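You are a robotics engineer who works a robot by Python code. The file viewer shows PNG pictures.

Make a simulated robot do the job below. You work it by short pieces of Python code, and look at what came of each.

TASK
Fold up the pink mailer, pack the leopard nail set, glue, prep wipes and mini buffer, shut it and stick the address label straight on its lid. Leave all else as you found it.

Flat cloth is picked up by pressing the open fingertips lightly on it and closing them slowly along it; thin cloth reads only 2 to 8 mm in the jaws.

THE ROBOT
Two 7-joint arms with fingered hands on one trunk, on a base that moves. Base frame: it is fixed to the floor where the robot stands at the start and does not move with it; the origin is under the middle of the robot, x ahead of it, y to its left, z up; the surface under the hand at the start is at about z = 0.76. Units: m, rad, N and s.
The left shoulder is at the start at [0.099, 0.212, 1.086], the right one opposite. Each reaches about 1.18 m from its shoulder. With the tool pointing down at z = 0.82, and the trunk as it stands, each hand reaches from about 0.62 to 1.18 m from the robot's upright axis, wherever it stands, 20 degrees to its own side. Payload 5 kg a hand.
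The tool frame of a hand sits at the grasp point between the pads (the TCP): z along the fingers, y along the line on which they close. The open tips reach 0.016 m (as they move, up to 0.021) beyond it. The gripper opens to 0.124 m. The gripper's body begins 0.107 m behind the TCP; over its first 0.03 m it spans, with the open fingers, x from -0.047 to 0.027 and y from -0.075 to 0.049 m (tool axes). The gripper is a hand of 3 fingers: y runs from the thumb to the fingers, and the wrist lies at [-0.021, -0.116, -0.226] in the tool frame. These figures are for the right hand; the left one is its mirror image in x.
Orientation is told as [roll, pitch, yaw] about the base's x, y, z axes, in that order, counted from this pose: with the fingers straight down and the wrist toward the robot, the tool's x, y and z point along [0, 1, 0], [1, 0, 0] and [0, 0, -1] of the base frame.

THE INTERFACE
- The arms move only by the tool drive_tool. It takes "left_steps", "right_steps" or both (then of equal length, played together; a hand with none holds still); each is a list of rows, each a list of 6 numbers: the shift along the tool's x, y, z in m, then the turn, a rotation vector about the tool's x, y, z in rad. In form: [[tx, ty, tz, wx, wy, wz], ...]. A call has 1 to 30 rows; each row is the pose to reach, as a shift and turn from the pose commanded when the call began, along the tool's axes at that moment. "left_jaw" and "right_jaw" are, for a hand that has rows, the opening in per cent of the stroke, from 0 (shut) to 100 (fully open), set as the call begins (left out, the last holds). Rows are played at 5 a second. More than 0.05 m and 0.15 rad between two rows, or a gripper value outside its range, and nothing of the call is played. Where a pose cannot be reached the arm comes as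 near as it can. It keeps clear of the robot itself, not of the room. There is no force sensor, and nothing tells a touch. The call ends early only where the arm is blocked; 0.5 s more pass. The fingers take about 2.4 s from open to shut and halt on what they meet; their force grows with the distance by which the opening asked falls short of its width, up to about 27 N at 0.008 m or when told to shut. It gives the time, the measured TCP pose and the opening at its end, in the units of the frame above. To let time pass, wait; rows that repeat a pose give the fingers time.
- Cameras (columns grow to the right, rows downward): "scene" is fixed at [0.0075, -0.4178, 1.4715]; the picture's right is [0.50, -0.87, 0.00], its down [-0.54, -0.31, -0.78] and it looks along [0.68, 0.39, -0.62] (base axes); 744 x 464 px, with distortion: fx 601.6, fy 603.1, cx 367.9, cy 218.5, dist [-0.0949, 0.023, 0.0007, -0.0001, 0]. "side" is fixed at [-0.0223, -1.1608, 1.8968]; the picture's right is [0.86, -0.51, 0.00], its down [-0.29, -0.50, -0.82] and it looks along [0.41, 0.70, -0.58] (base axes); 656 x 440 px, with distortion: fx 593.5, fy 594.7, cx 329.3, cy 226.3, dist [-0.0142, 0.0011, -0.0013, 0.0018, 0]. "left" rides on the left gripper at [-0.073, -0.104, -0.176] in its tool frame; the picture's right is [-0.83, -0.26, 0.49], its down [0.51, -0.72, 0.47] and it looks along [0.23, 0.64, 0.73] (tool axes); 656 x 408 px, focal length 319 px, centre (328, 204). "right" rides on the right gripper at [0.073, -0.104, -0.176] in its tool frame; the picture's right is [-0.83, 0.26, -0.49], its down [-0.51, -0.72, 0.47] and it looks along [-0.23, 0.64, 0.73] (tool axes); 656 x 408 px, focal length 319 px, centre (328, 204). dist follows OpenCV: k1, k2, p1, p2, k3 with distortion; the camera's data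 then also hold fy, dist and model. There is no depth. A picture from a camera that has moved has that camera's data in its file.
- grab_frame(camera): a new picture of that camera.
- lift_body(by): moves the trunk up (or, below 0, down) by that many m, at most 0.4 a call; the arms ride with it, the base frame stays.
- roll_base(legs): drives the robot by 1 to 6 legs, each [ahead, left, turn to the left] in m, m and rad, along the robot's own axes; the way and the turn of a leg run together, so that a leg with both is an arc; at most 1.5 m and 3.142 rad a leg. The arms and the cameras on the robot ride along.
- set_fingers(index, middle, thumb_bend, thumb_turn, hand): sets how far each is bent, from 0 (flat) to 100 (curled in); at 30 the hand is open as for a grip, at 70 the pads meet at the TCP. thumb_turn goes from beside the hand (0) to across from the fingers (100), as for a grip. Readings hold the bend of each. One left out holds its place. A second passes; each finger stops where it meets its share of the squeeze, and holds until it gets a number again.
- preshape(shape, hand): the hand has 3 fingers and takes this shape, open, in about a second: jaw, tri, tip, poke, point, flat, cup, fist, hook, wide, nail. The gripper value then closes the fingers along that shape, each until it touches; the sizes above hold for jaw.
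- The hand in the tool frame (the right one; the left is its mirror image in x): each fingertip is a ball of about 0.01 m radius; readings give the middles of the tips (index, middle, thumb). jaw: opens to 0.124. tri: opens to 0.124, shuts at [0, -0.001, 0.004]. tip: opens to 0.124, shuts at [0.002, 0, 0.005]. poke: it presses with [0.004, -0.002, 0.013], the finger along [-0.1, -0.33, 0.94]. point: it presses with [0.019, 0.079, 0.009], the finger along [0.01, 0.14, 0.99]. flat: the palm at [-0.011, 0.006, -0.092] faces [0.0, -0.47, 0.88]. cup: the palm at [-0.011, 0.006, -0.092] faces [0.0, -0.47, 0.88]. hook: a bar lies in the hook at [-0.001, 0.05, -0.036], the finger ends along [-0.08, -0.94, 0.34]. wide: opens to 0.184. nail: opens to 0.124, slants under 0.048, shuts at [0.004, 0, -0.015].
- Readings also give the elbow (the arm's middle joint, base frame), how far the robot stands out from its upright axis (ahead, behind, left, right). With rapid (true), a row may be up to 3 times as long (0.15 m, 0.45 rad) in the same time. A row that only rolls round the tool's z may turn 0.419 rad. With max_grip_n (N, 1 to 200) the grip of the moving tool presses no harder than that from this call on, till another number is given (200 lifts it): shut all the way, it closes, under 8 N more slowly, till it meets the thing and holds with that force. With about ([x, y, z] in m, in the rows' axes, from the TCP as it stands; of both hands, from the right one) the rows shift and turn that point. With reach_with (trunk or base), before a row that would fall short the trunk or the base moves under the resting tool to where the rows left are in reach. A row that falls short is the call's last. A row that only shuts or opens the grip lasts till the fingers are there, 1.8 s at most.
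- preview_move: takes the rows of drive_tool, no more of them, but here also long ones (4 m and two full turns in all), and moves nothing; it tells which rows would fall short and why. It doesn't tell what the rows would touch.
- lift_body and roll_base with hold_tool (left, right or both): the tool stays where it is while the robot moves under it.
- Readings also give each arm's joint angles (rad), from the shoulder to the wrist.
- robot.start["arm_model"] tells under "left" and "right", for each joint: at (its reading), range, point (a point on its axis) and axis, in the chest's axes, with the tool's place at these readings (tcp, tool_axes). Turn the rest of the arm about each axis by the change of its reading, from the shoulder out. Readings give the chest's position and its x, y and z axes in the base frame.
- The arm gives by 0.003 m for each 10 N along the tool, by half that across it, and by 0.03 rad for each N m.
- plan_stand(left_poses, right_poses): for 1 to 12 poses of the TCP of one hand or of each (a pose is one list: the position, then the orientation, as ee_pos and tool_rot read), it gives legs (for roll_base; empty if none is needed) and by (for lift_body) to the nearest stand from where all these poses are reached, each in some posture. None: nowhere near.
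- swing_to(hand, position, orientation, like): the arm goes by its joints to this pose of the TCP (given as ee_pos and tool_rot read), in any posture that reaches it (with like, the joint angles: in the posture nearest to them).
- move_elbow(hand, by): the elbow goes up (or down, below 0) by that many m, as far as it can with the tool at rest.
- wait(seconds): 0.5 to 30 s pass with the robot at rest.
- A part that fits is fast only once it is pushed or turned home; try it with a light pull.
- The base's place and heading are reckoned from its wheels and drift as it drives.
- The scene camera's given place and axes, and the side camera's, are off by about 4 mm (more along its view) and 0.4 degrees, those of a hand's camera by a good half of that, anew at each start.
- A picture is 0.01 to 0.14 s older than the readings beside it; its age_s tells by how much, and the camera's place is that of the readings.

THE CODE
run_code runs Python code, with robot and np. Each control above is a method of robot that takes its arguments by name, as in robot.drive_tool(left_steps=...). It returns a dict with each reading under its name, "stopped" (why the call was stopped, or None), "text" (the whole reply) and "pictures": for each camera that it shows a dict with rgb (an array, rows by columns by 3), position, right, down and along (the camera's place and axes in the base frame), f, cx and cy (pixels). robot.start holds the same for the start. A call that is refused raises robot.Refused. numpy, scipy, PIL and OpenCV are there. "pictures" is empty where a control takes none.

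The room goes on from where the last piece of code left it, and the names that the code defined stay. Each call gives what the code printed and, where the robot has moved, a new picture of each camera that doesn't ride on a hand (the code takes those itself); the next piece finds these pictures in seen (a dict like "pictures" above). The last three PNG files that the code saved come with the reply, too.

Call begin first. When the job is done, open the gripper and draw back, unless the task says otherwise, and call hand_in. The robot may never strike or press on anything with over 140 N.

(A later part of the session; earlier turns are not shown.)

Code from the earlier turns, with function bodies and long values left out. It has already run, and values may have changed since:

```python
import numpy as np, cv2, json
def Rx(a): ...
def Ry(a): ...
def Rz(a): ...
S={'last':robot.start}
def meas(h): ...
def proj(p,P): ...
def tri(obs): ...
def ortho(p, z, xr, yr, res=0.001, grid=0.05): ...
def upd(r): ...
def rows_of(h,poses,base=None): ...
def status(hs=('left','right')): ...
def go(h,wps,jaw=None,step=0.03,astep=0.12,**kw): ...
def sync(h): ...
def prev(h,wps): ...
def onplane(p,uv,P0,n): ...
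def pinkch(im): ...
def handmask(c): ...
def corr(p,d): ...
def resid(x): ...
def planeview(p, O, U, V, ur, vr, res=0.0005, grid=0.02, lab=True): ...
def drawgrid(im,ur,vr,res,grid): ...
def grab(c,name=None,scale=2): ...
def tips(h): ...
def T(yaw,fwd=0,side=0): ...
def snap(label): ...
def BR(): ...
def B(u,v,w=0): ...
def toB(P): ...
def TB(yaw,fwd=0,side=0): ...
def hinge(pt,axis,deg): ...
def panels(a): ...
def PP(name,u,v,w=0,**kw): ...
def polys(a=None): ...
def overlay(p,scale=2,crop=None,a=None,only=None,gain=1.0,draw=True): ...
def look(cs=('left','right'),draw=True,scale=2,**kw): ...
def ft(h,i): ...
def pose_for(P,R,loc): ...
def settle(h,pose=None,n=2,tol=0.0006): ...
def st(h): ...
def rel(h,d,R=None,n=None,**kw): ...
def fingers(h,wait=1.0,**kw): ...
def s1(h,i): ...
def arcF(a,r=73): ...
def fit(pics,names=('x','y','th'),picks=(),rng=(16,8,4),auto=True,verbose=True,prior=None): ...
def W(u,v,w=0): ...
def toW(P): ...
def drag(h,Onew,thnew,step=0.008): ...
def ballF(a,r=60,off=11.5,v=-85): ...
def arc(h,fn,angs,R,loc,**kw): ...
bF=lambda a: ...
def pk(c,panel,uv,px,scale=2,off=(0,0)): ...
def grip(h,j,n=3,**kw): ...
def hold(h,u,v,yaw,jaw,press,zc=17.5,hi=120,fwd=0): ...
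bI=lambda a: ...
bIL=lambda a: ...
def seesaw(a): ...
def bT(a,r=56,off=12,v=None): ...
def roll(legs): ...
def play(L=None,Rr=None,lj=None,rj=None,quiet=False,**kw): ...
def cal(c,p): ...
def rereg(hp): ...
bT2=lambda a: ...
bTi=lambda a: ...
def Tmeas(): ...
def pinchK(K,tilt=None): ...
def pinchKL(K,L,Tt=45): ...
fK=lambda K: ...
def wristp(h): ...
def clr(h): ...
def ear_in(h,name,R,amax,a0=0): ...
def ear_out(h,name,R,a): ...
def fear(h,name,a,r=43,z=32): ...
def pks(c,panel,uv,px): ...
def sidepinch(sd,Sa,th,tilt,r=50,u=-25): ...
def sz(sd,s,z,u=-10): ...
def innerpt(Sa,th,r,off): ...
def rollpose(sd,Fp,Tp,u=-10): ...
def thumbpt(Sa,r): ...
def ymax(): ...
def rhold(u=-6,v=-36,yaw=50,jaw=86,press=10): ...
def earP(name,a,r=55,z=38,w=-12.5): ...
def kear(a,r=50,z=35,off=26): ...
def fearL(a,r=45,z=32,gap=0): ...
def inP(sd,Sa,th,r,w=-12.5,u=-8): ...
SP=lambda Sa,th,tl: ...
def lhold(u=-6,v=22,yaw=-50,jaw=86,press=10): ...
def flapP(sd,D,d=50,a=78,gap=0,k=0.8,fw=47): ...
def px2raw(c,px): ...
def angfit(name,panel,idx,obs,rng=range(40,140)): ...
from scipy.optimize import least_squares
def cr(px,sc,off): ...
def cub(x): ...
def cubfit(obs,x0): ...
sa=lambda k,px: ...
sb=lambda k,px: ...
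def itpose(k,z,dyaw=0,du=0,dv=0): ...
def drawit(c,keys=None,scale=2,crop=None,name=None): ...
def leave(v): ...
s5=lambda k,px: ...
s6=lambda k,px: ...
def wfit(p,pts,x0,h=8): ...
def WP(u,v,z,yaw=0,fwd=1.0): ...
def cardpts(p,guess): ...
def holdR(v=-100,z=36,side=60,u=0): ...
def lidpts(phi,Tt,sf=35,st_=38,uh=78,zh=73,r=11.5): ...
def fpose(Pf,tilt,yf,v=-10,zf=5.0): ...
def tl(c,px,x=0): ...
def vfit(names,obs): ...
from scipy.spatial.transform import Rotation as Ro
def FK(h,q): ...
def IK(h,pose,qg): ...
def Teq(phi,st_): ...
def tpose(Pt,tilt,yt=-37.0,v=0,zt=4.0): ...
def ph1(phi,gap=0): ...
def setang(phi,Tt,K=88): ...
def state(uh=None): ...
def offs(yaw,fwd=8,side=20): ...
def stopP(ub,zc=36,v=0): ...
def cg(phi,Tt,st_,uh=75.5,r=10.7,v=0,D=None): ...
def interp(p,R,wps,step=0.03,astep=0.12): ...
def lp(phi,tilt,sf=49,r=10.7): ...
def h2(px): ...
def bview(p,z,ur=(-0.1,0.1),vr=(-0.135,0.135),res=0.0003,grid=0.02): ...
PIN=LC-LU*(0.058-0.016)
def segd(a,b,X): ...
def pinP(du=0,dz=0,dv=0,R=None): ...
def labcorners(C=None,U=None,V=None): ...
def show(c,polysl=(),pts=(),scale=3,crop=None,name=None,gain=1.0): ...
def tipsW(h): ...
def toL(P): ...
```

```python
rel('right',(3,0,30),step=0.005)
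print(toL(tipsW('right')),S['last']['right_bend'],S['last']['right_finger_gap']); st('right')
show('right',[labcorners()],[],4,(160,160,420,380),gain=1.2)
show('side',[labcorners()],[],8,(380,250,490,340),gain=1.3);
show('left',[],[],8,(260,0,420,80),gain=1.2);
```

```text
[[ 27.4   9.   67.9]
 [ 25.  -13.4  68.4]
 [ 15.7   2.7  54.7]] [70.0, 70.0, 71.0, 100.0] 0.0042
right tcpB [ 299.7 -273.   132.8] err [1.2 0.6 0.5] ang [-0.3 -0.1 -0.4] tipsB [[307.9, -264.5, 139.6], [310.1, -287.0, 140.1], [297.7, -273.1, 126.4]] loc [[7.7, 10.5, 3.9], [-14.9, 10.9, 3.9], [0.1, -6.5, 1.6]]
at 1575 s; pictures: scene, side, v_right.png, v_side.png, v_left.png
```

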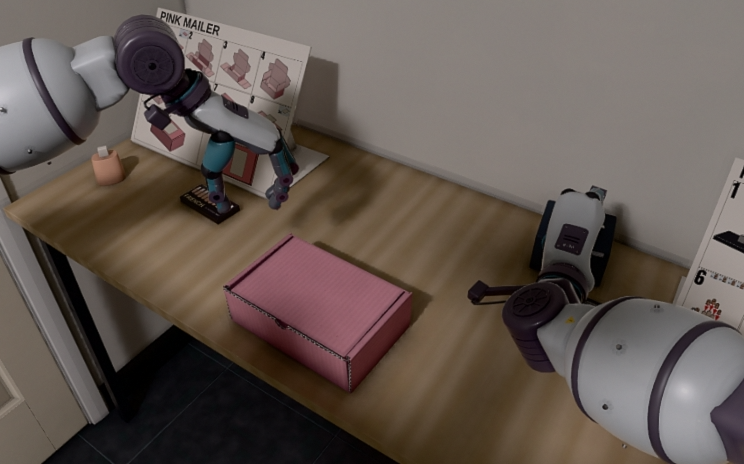

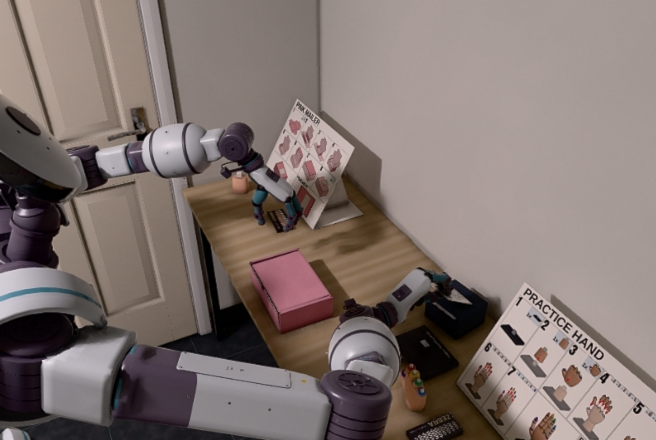

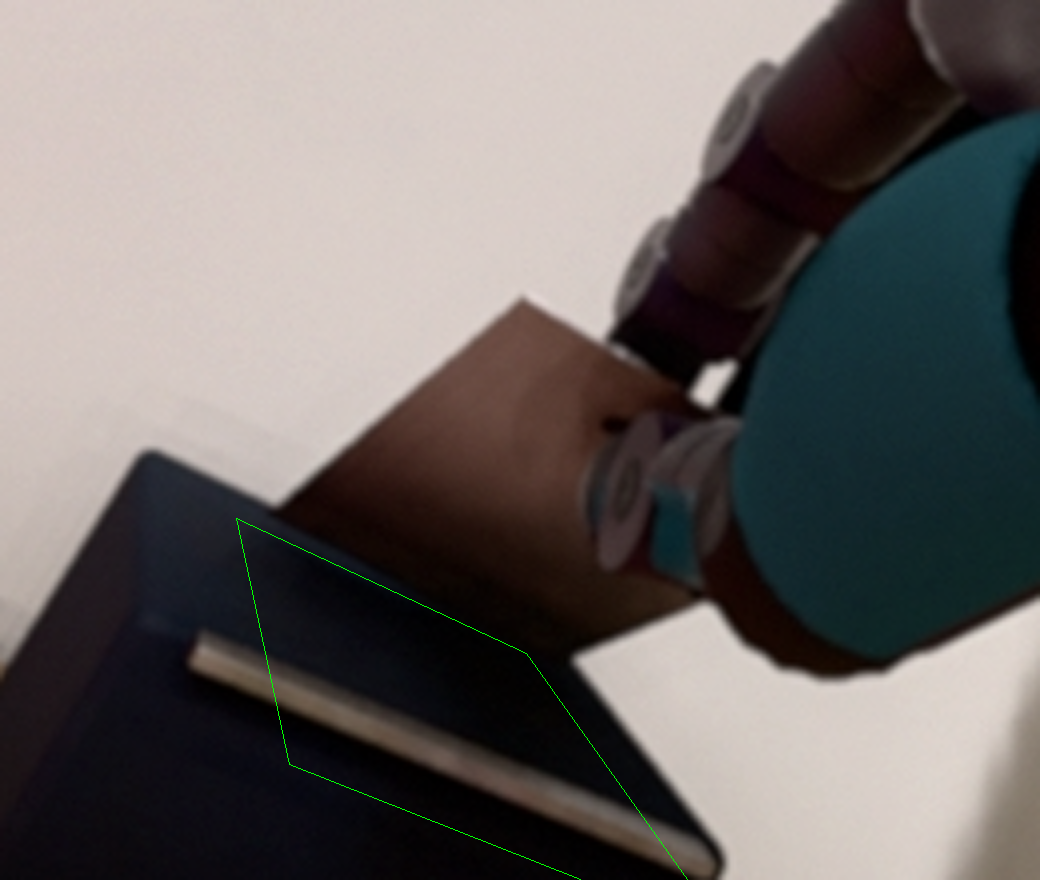

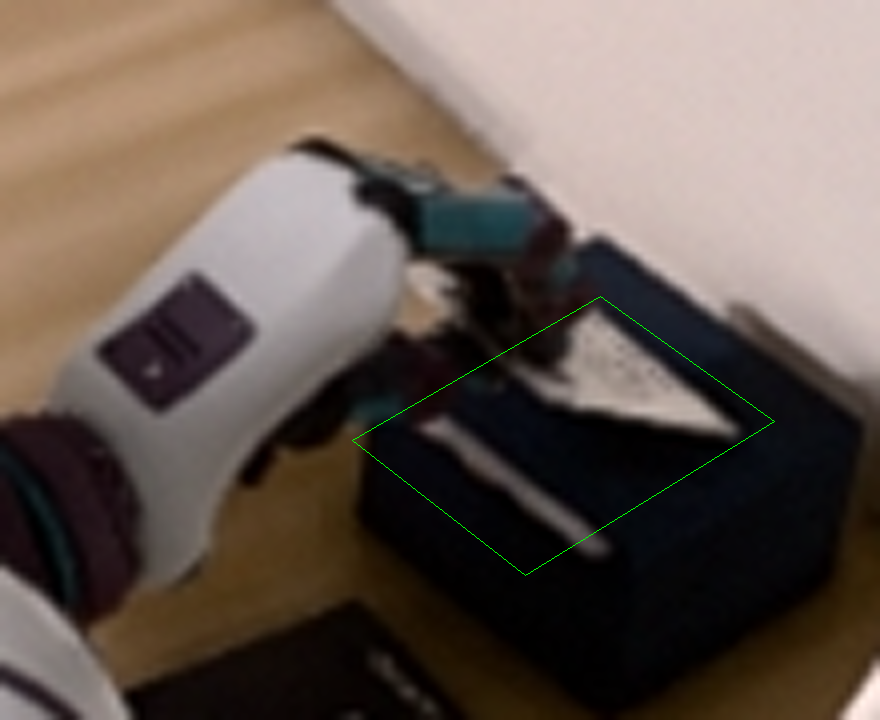

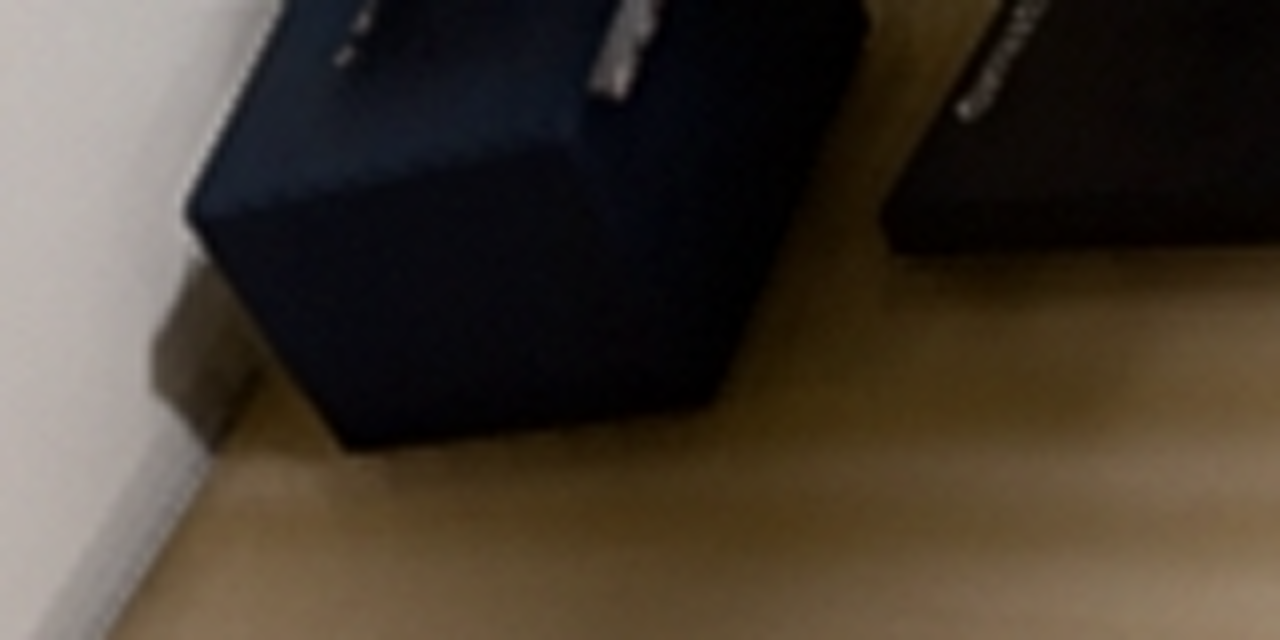

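```python
rel('right',(0,0,20),step=0.006)
p1=show('right',[],[],4,(180,200,400,380),gain=1.5,name='a')
upd(robot.wait(seconds=4))
p2=show('right',[],[],4,(180,200,400,380),gain=1.5,name='b')
st('right')
p3=show('side',[],[],8,(380,245,490,335),gain=1.3);
```

```text
right tcpB [ 299.3 -275.3  152.4] err [ 0.7 -1.6  0.1] ang [-0.3 -0.1 -0.4] tipsB [[307.4, -266.8, 159.2], [309.6, -289.3, 159.7], [296.8, -274.0, 145.2]] loc [[7.7, 10.5, 3.9], [-14.9, 10.9, 3.9], [1.5, -7.4, 1.8]]
at 1580 s; pictures: scene, side, a.png, b.png, v_side.png
```

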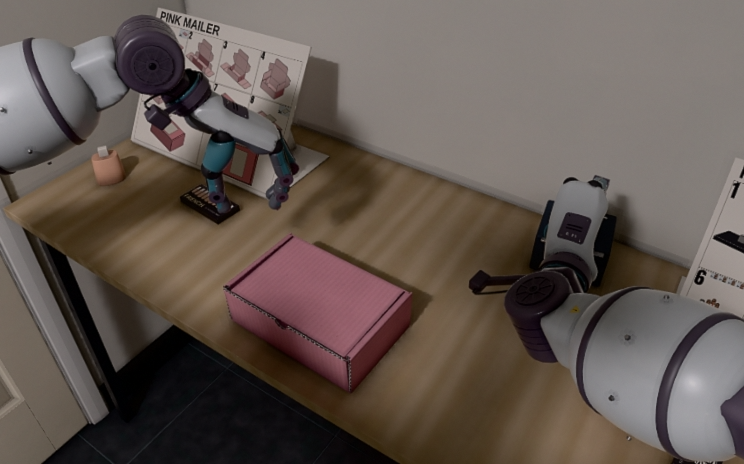

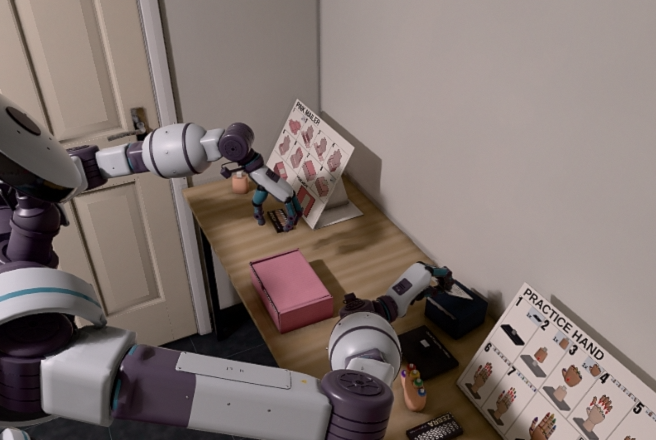

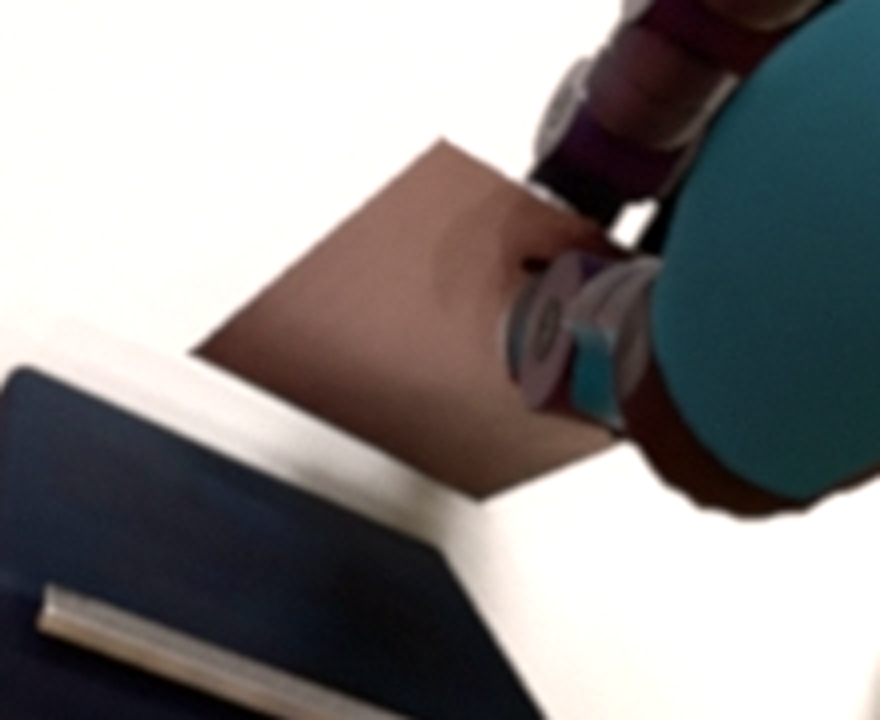

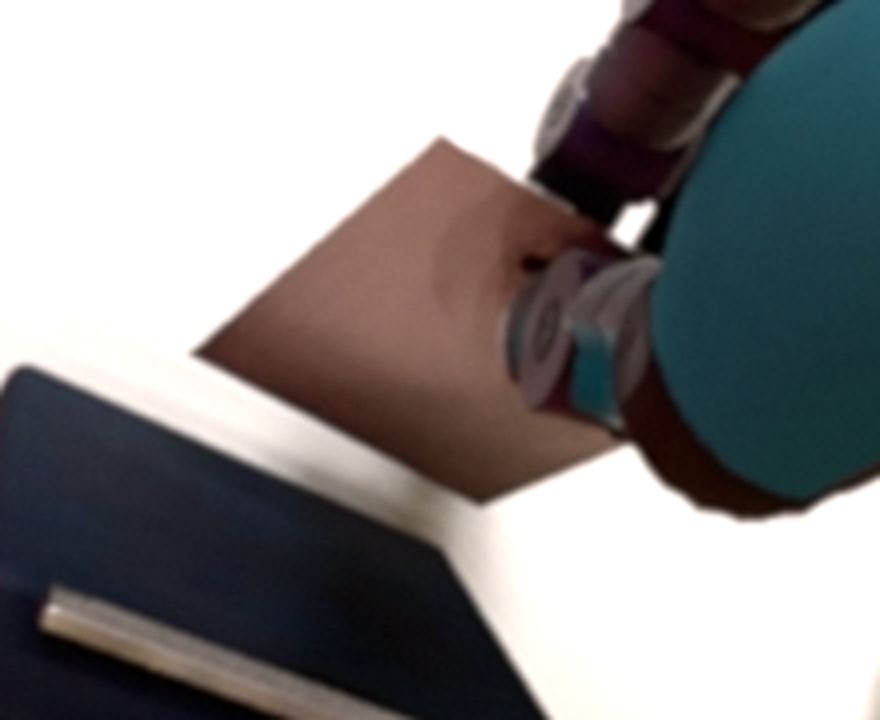

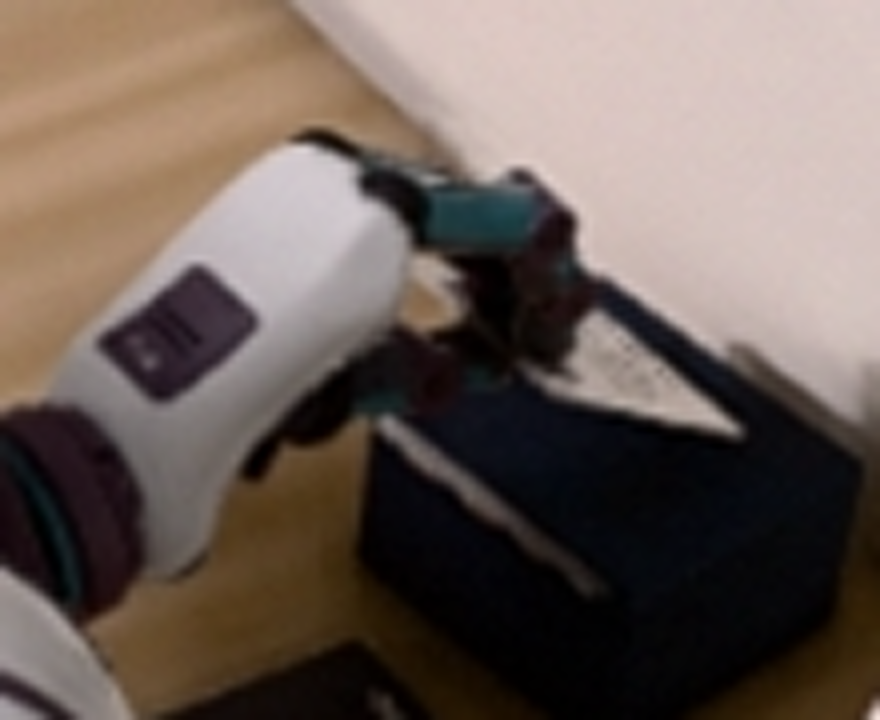

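```python
def uc(px,sc,off): return (np.array(px,float)+0.5)/sc-0.5+np.array(off)
LH=(0.0575,0.038)
CN={'FL':(1,1),'FR':(1,-1),'NR':(-1,-1),'NL':(-1,1)}
def lab_fit(obs,C0,Rl0,prior=None):
    def f(x):
        Rl=Ro.from_rotvec(x[3:]).as_matrix()@Rl0; C=C0+x[:3]
        r=[]
        for p,k,uv,w in obs:
            r+=list(w*(proj(p,C+Rl@np.array([CN[k][0]*LH[0],CN[k][1]*LH[1],0]))[0]-uv))
        if prior is not None: r.append((prior-C)@Rl[:,2]*1000*0.5)
        return r
    s=least_squares(f,np.zeros(6)); print('res',np.round(s.fun,1))
    return C0+s.x[:3],Ro.from_rotvec(s.x[3:]).as_matrix()@Rl0
pR,RR=meas('right')
obs=[(p2,'NL',uc((442,136),4,(180,200)),1),(p2,'FL',uc((193,353),4,(180,200)),1),(p2,'FR',uc((482,502),4,(180,200)),1),(p3,'FR',uc((747,438),8,(380,245)),0.5)]
tw=tipsW('right'); pinc=(tw[0]+tw[1])/4+tw[2]/2
Rl0=Rz(6)@Ry(33); C0=pinc+Rl0@np.array([0.04,0,0])
Cl,Rl=lab_fit(obs,C0,Rl0,pinc)
print(np.round(Cl,4),np.round(Ro.from_matrix(Rl).as_euler('ZYX',degrees=True),1),'pinch in label',np.round(Rl.T@(pinc-Cl)*1000,1), np.round((tw-Cl)@Rl*1000,1))
LT=(RR.T@(Cl-pR),RR.T@Rl); print(np.round(LT[0]*1000,1),np.round(LT[1],3))
def labW(pose=None):
    p,R=pose or meas('right'); return p+R@LT[0],R@LT[1]
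def labpoly(pose=None):
    C,Rl=labW(pose); return np.array([C+Rl@np.array([a*LH[0],b*LH[1],0]) for a,b in CN.values()])
def hand_for(pitch,dz=0,du=0,dv=0,yaw=0,roll=0,v0=-20,ufar=56.0,zl=74.0):
    Rl=BR()@Rz(yaw)@Ry(pitch)@Rx(roll); F=B(ufar+du,v0+dv,zl+dz); C=F-Rl@np.array([LH[0],0,0])
    R=Rl@LT[1].T; return (C-R@LT[0],R)
q=np.array(S['last']['right_joint angles'])
for pit,dz in ((33,40),(33,0),(28,0),(24,0),(20,0),(16,0)):
    ps=hand_for(pit,dz); q=IK('right',ps,q); P,_=FK('right',q)
    print(pit,dz,np.round(toB(ps[0]),1),np.round(q,2),'elb',np.round(P[4],2),'w5',np.round(P[5],3),np.round(toB(P[5])),'cam',np.round(toB(ps[0]+ps[1]@np.array([0.073,-0.104,-0.176]))))
```

```text
res [ 0.   0.  -0.4 -0.2  0.4  0.2  0.8 -0.4  0. ]
[ 0.826  -0.3309  0.889 ] [ 3.2 33.9  1.5] pinch in label [-43.2  -2.3   0.1] [[-42.    6.3   9. ]
 [-43.3 -16.2   9.3]
 [-43.8   0.3  -9. ]]
[ 3.7  0.1 45.9] [[ 0.056  0.998  0.005]
 [-0.035 -0.003  0.999]
 [ 0.998 -0.056  0.035]]
33 40 [-31.7 -21.1 168.9] [ 1.63  0.14 -1.86  1.94 -0.56 -2.06  1.65] elb [ 0.33 -0.31  0.99] w5 [ 0.229 -0.034  0.947] [-285.  -30.  186.] cam [-232.   62.  168.]
33 0 [-31.7 -21.1 128.9] [ 1.59  0.14 -1.89  1.88 -0.59 -2.04  1.7 ] elb [ 0.32 -0.31  0.96] w5 [ 0.229 -0.033  0.907] [-285.  -29.  146.] cam [-232.   62.  128.]
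28 0 [-36.2 -21.1 121.1] [ 1.58  0.12 -1.95  1.84 -0.67 -2.07  1.73] elb [ 0.32 -0.31  0.95] w5 [ 0.224 -0.033  0.877] [-290.  -29.  116.] cam [-236.   62.  103.]
24 0 [-39.2 -21.1 114.5] [ 1.57  0.1  -1.99  1.8  -0.74 -2.09  1.75] elb [ 0.31 -0.3   0.94] w5 [ 0.222 -0.033  0.853] [-292.  -29.   92.] cam [-237.   62.   83.]
20 0 [-41.8 -21.1 107.8] [ 1.57  0.08 -2.03  1.75 -0.8  -2.11  1.77] elb [ 0.31 -0.3   0.93] w5 [ 0.221 -0.033  0.828] [-293.  -29.   68.] cam [-237.   62.   62.]
16 0 [-43.9 -21.1 100.9] [ 1.56  0.07 -2.07  1.7  -0.85 -2.14  1.78] elb [ 0.31 -0.3   0.92] w5 [ 0.222 -0.033  0.804] [-292.  -29.   43.] cam [-236.   62.   42.]
at 1580 s; pictures: none, as the robot has not moved
```

```python
RNG=np.array(robot.start['arm_model']['right']['range'])
def IKq(h,pose,qg,j,val):
    def f(q):
        P,Rt=FK(h,q)
        return np.concatenate([(P[7]-pose[0])*10,Ro.from_matrix(Rt.T@pose[1]).as_rotvec(),[q[j]-val]])
    s=least_squares(f,qg); return s.x,s.cost
ps=hand_for(24,0)
for sh in ((0,0,0),(0,0,0.1),(-0.1,0,0),(-0.2,0,0),(0,0.1,0),(-0.1,0.1,0),(-0.15,0.05,0)):
    pp=(ps[0]-np.array(sh),ps[1]); q=IK('right',pp,np.array([1.57,0.1,-1.99,1.8,-0.74,-2.09,1.75]))
    for q3 in (-1.6,-2.0,-2.3):
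        qq,c=IKq('right',pp,q,2,q3); P,_=FK('right',qq)
        print(sh,np.round(qq,2),'elb',np.round(P[3]+np.array(sh),2),'%.0e'%c)
print(prev('right',[(np.array([0.70,-0.28,0.96]),meas('right')[1]),hand_for(33,50),hand_for(33,0),hand_for(24,0)]))
```

```text
(0, 0, 0) [ 1.2   0.19 -1.6   1.8  -1.13 -1.76  1.49] elb [ 0.22 -0.48  0.87] 9e-21
(0, 0, 0) [ 1.58  0.1  -2.    1.8  -0.73 -2.1   1.76] elb [ 0.33 -0.44  1.  ] 6e-30
(0, 0, 0) [ 1.86 -0.09 -2.3   1.8  -0.23 -2.27  2.15] elb [ 0.37 -0.35  1.12] 7e-30
(0, 0, 0.1) [ 1.08  0.17 -1.6   1.59 -1.22 -1.7   1.66] elb [ 0.18 -0.47  0.94] 2e-20
(0, 0, 0.1) [ 1.41  0.09 -2.    1.59 -0.83 -2.    1.85] elb [ 0.29 -0.43  1.04] 2e-23
(0, 0, 0.1) [ 1.65 -0.07 -2.3   1.59 -0.41 -2.18  2.13] elb [ 0.34 -0.36  1.13] 1e-18
(-0.1, 0, 0) [ 1.33  0.17 -1.6   1.63 -0.97 -1.68  1.63] elb [ 0.17 -0.47  0.92] 5e-21
(-0.1, 0, 0) [ 1.67  0.09 -2.    1.63 -0.58 -1.94  1.89] elb [ 0.25 -0.43  1.04] 2e-20
(-0.1, 0, 0) [ 1.91 -0.06 -2.3   1.63 -0.18 -2.05  2.21] elb [ 0.28 -0.36  1.14] 1e-29
(-0.2, 0, 0) [ 1.43  0.13 -1.6   1.4  -0.87 -1.55  1.76] elb [ 0.1  -0.45  0.96] 6e-22
(-0.2, 0, 0) [ 1.72  0.06 -2.    1.4  -0.49 -1.75  2.  ] elb [ 0.16 -0.42  1.06] 5e-30
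(-0.2, 0, 0) [ 1.92 -0.07 -2.3   1.4  -0.15 -1.83  2.25] elb [ 0.18 -0.36  1.15] 3e-30
(0, 0.1, 0) [ 1.2   0.4  -1.6   1.96 -1.13 -1.74  1.53] elb [ 0.21 -0.47  0.89] 2e-20
(0, 0.1, 0) [ 1.57  0.32 -2.    1.96 -0.83 -2.05  1.76] elb [ 0.31 -0.44  1.  ] 5e-23
(0, 0.1, 0) [ 1.83  0.14 -2.3   1.96 -0.44 -2.26  2.08] elb [ 0.37 -0.36  1.11] 3e-30
(-0.1, 0.1, 0) [ 1.33  0.38 -1.6   1.79 -0.98 -1.65  1.66] elb [ 0.15 -0.46  0.93] 1e-20
(-0.1, 0.1, 0) [ 1.67  0.3  -2.    1.79 -0.67 -1.91  1.9 ] elb [ 0.24 -0.43  1.05] 8e-28
(-0.1, 0.1, 0) [ 1.9   0.15 -2.3   1.79 -0.33 -2.05  2.19] elb [ 0.28 -0.37  1.14] 6e-30
(-0.15, 0.05, 0) [ 1.39  0.25 -1.6   1.61 -0.92 -1.61  1.7 ] elb [ 0.13 -0.46  0.94] 3e-21
(-0.15, 0.05, 0) [ 1.7   0.18 -2.    1.61 -0.57 -1.84  1.95] elb [ 0.2  -0.43  1.06] 2e-20
(-0.15, 0.05, 0) [ 1.92  0.04 -2.3   1.61 -0.23 -1.95  2.23] elb [ 0.23 -0.36  1.15] 1e-30
every row is in reach
right fingertips at the last pose, as now bent (base frame): [[0.485, -0.04, 0.882], [0.482, -0.063, 0.883], [0.476, -0.046, 0.867]]
at 1580 s; pictures: scene, side
```

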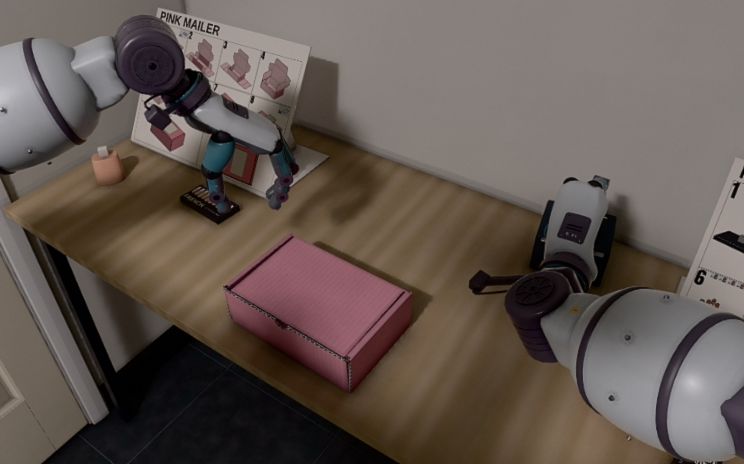

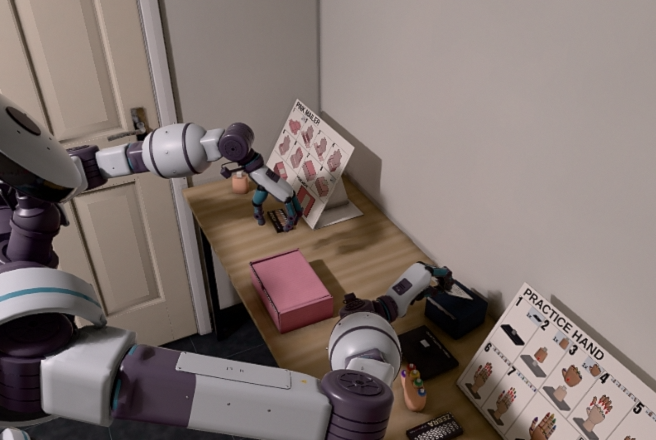

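```python
go('right',[(np.array([0.74,-0.31,0.945]),meas('right')[1]),hand_for(33,50)],step=0.015,astep=0.05)
print(S['last']['right_elbow'],S['last']['right_finger_gap']); st('right')
pr=show('right',[labpoly()],[],4,(140,180,420,400),gain=1.3)
pl=show('left',[labpoly()],[],4,(320,50,640,350),gain=1.0)
psc=show('scene',[labpoly()],[],5,(210,200,430,400),gain=1.2)
```

```text
right pos [ 0.4848 -0.0476  0.9393] rpy [ -3.4 -59.3  -5.7] err mm [ 2.9  1.9 -0.4] ang [-0.3 -0.3 -0.3] gap 0.0041 q [1.297, 0.178, -1.529, 1.941, -0.888, -1.815, 1.344]
[0.2597, -0.4685, 0.9086] 0.0041
right tcpB [-29.  -19.  178.5] err [ 2.7  2.1 -0.4] ang [-0.3 -0.3 -0.3] tipsB [[-20.0, -11.1, 183.6], [-21.0, -33.9, 185.6], [-31.0, -19.1, 171.6]] loc [[8.2, 9.0, 4.6], [-14.7, 10.2, 4.2], [0.0, -7.0, 1.8]]
at 1587 s; pictures: scene, side, v_right.png, v_left.png, v_scene.png
```

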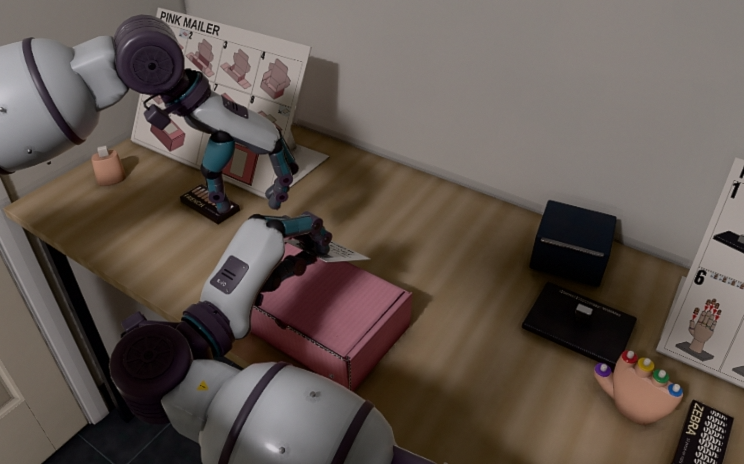

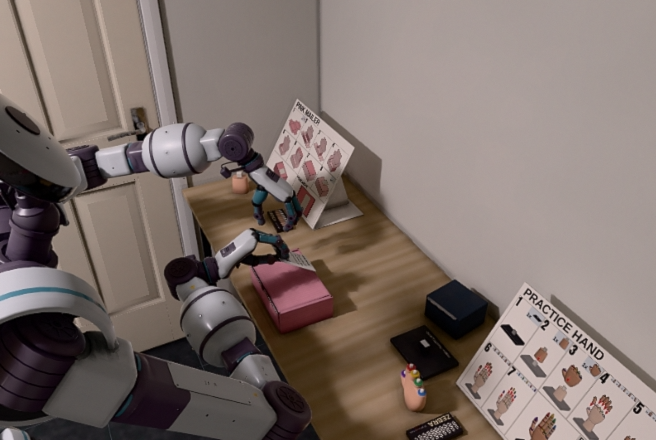

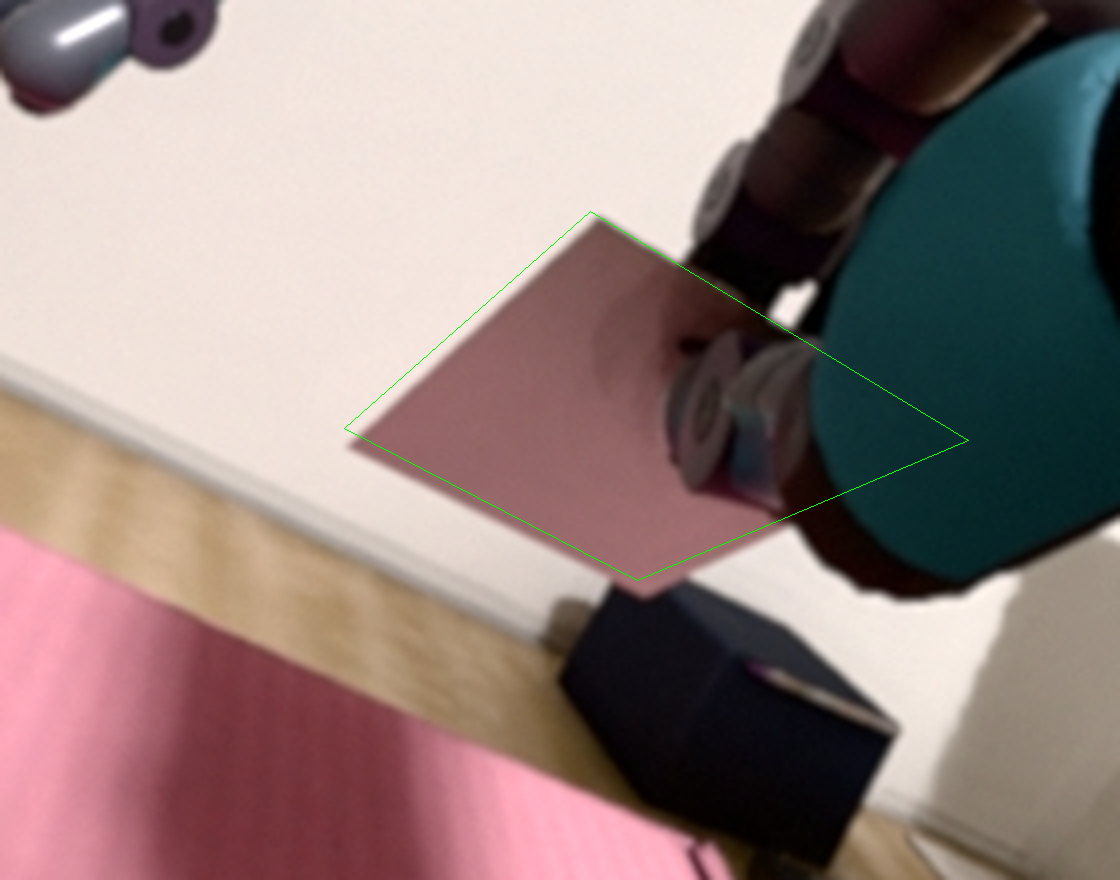

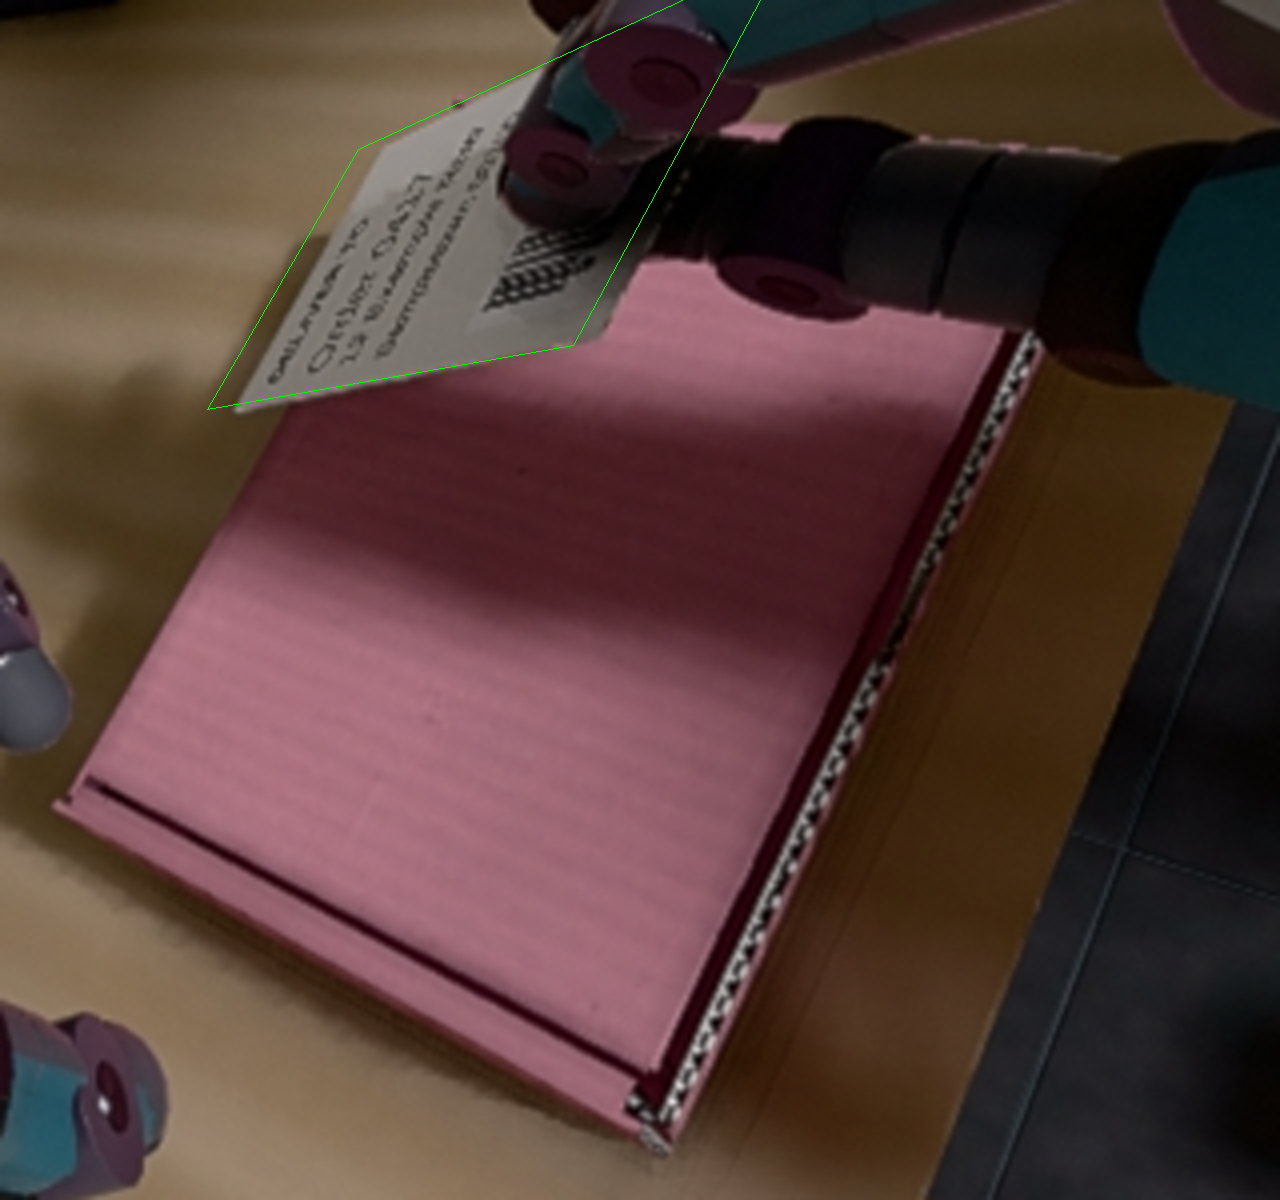

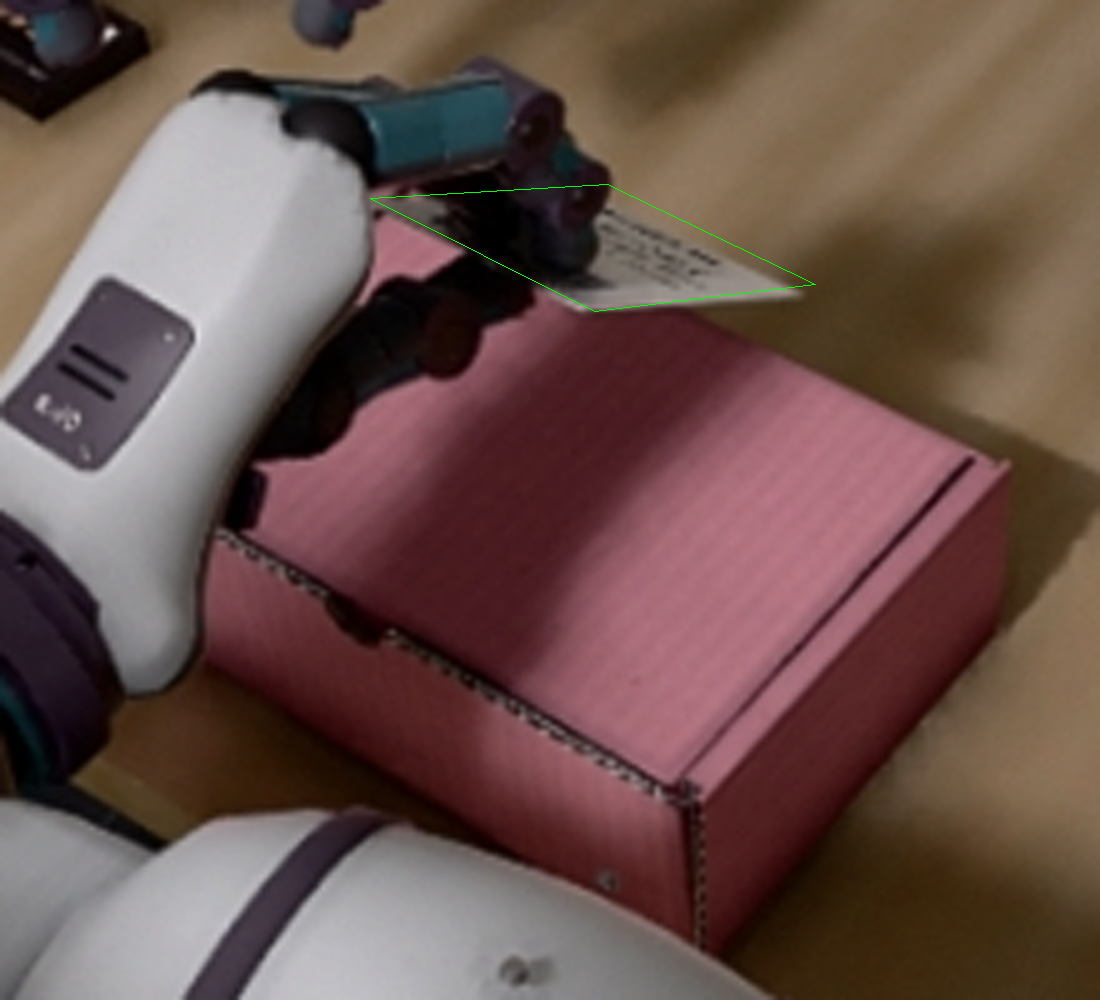

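```python
def refit(obs,prior=True):
    global LT
    pR,RR=meas('right'); C0,Rl0=labW(); tw=tipsW('right'); pinc=(tw[0]+tw[1])/4+tw[2]/2
    Cl,Rl=lab_fit(obs,C0,Rl0,pinc if prior else None)
    LT=(RR.T@(Cl-pR),RR.T@Rl)
    print('ypr',np.round(Ro.from_matrix(BR().T@Rl).as_euler('ZYX',degrees=True),1),'pinch',np.round(Rl.T@(pinc-Cl)*1000,1))
    print({k:np.round(toB(P),1).tolist() for k,P in zip(CN,labpoly())})
oR=lambda k,px,w=1:(pr,k,uc(px,4,(140,180)),w)
oL=lambda k,px,w=1:(pl,k,uc(px,4,(320,50)),w)
oS=lambda k,px,w=1:(psc,k,uc(px,5,(210,200)),w)
refit([oR('NL',(598,215),.5),oR('FL',(345,445),.5),oR('FR',(645,602),.5),oL('FL',(234,412)),oL('FR',(379,145)),oL('NL',(605,336)),oS('FR',(806,295)),oS('NR',(582,310))])
ps=hand_for(34,7); print(np.round(toB(ps[0]),1),np.round(toB(meas('right')[0]),1))
```

```text
res [ 1.2 -0.7  0.3  0.   0.4 -1.4 -0.   0.3  0.5  0.3 -0.3  0.9  0.4  0.3  1.2  0.4  0.3]
ypr [-0.8 34.4 -1.8] pinch [-38.6  -1.7   0.6]
{'FL': [53.0, 17.8, 122.3], 'FR': [53.3, -58.2, 124.2], 'NR': [-41.6, -56.9, 189.2], 'NL': [-41.9, 19.1, 187.3]}
[-26.6 -19.9 135.6] [-29.  -19.  178.5]
at 1587 s; pictures: none, as the robot has not moved
```

```python
go('right',ps,step=0.01); settle('right',ps); st('right')
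def tgt(z=74): return np.array([B(-1.5+a*57.5,-20+b*38,z) for a,b in CN.values()])
pr=show('right',[labpoly()],[],4,(140,180,420,400),gain=1.3)
pl=show('left',[labpoly(),tgt()],[],6,(380,60,600,220),gain=1.2)
psc=show('scene',[labpoly(),tgt()],[],8,(260,230,400,340),gain=1.2)
```

```text
right pos [ 0.4889 -0.0478  0.895 ] rpy [ -0.9 -59.9  -8.5] err mm [ 1.7  0.9 -1.4] ang [-0.2 -0.2 -0.4] gap 0.0041 q [1.206, 0.176, -1.506, 1.861, -0.976, -1.749, 1.41]
right tcpB [-26.6 -18.8 136.3] err [-0.1  1.   0.7] ang [ 0.1 -0.   0.2] tipsB [[-17.7, -11.1, 141.7], [-18.7, -34.0, 143.0], [-28.6, -18.7, 129.3]] loc [[8.2, 9.0, 4.6], [-14.7, 10.2, 4.2], [0.0, -7.0, 1.8]]
at 1589 s; pictures: scene, side, v_right.png, v_left.png, v_scene.png
```

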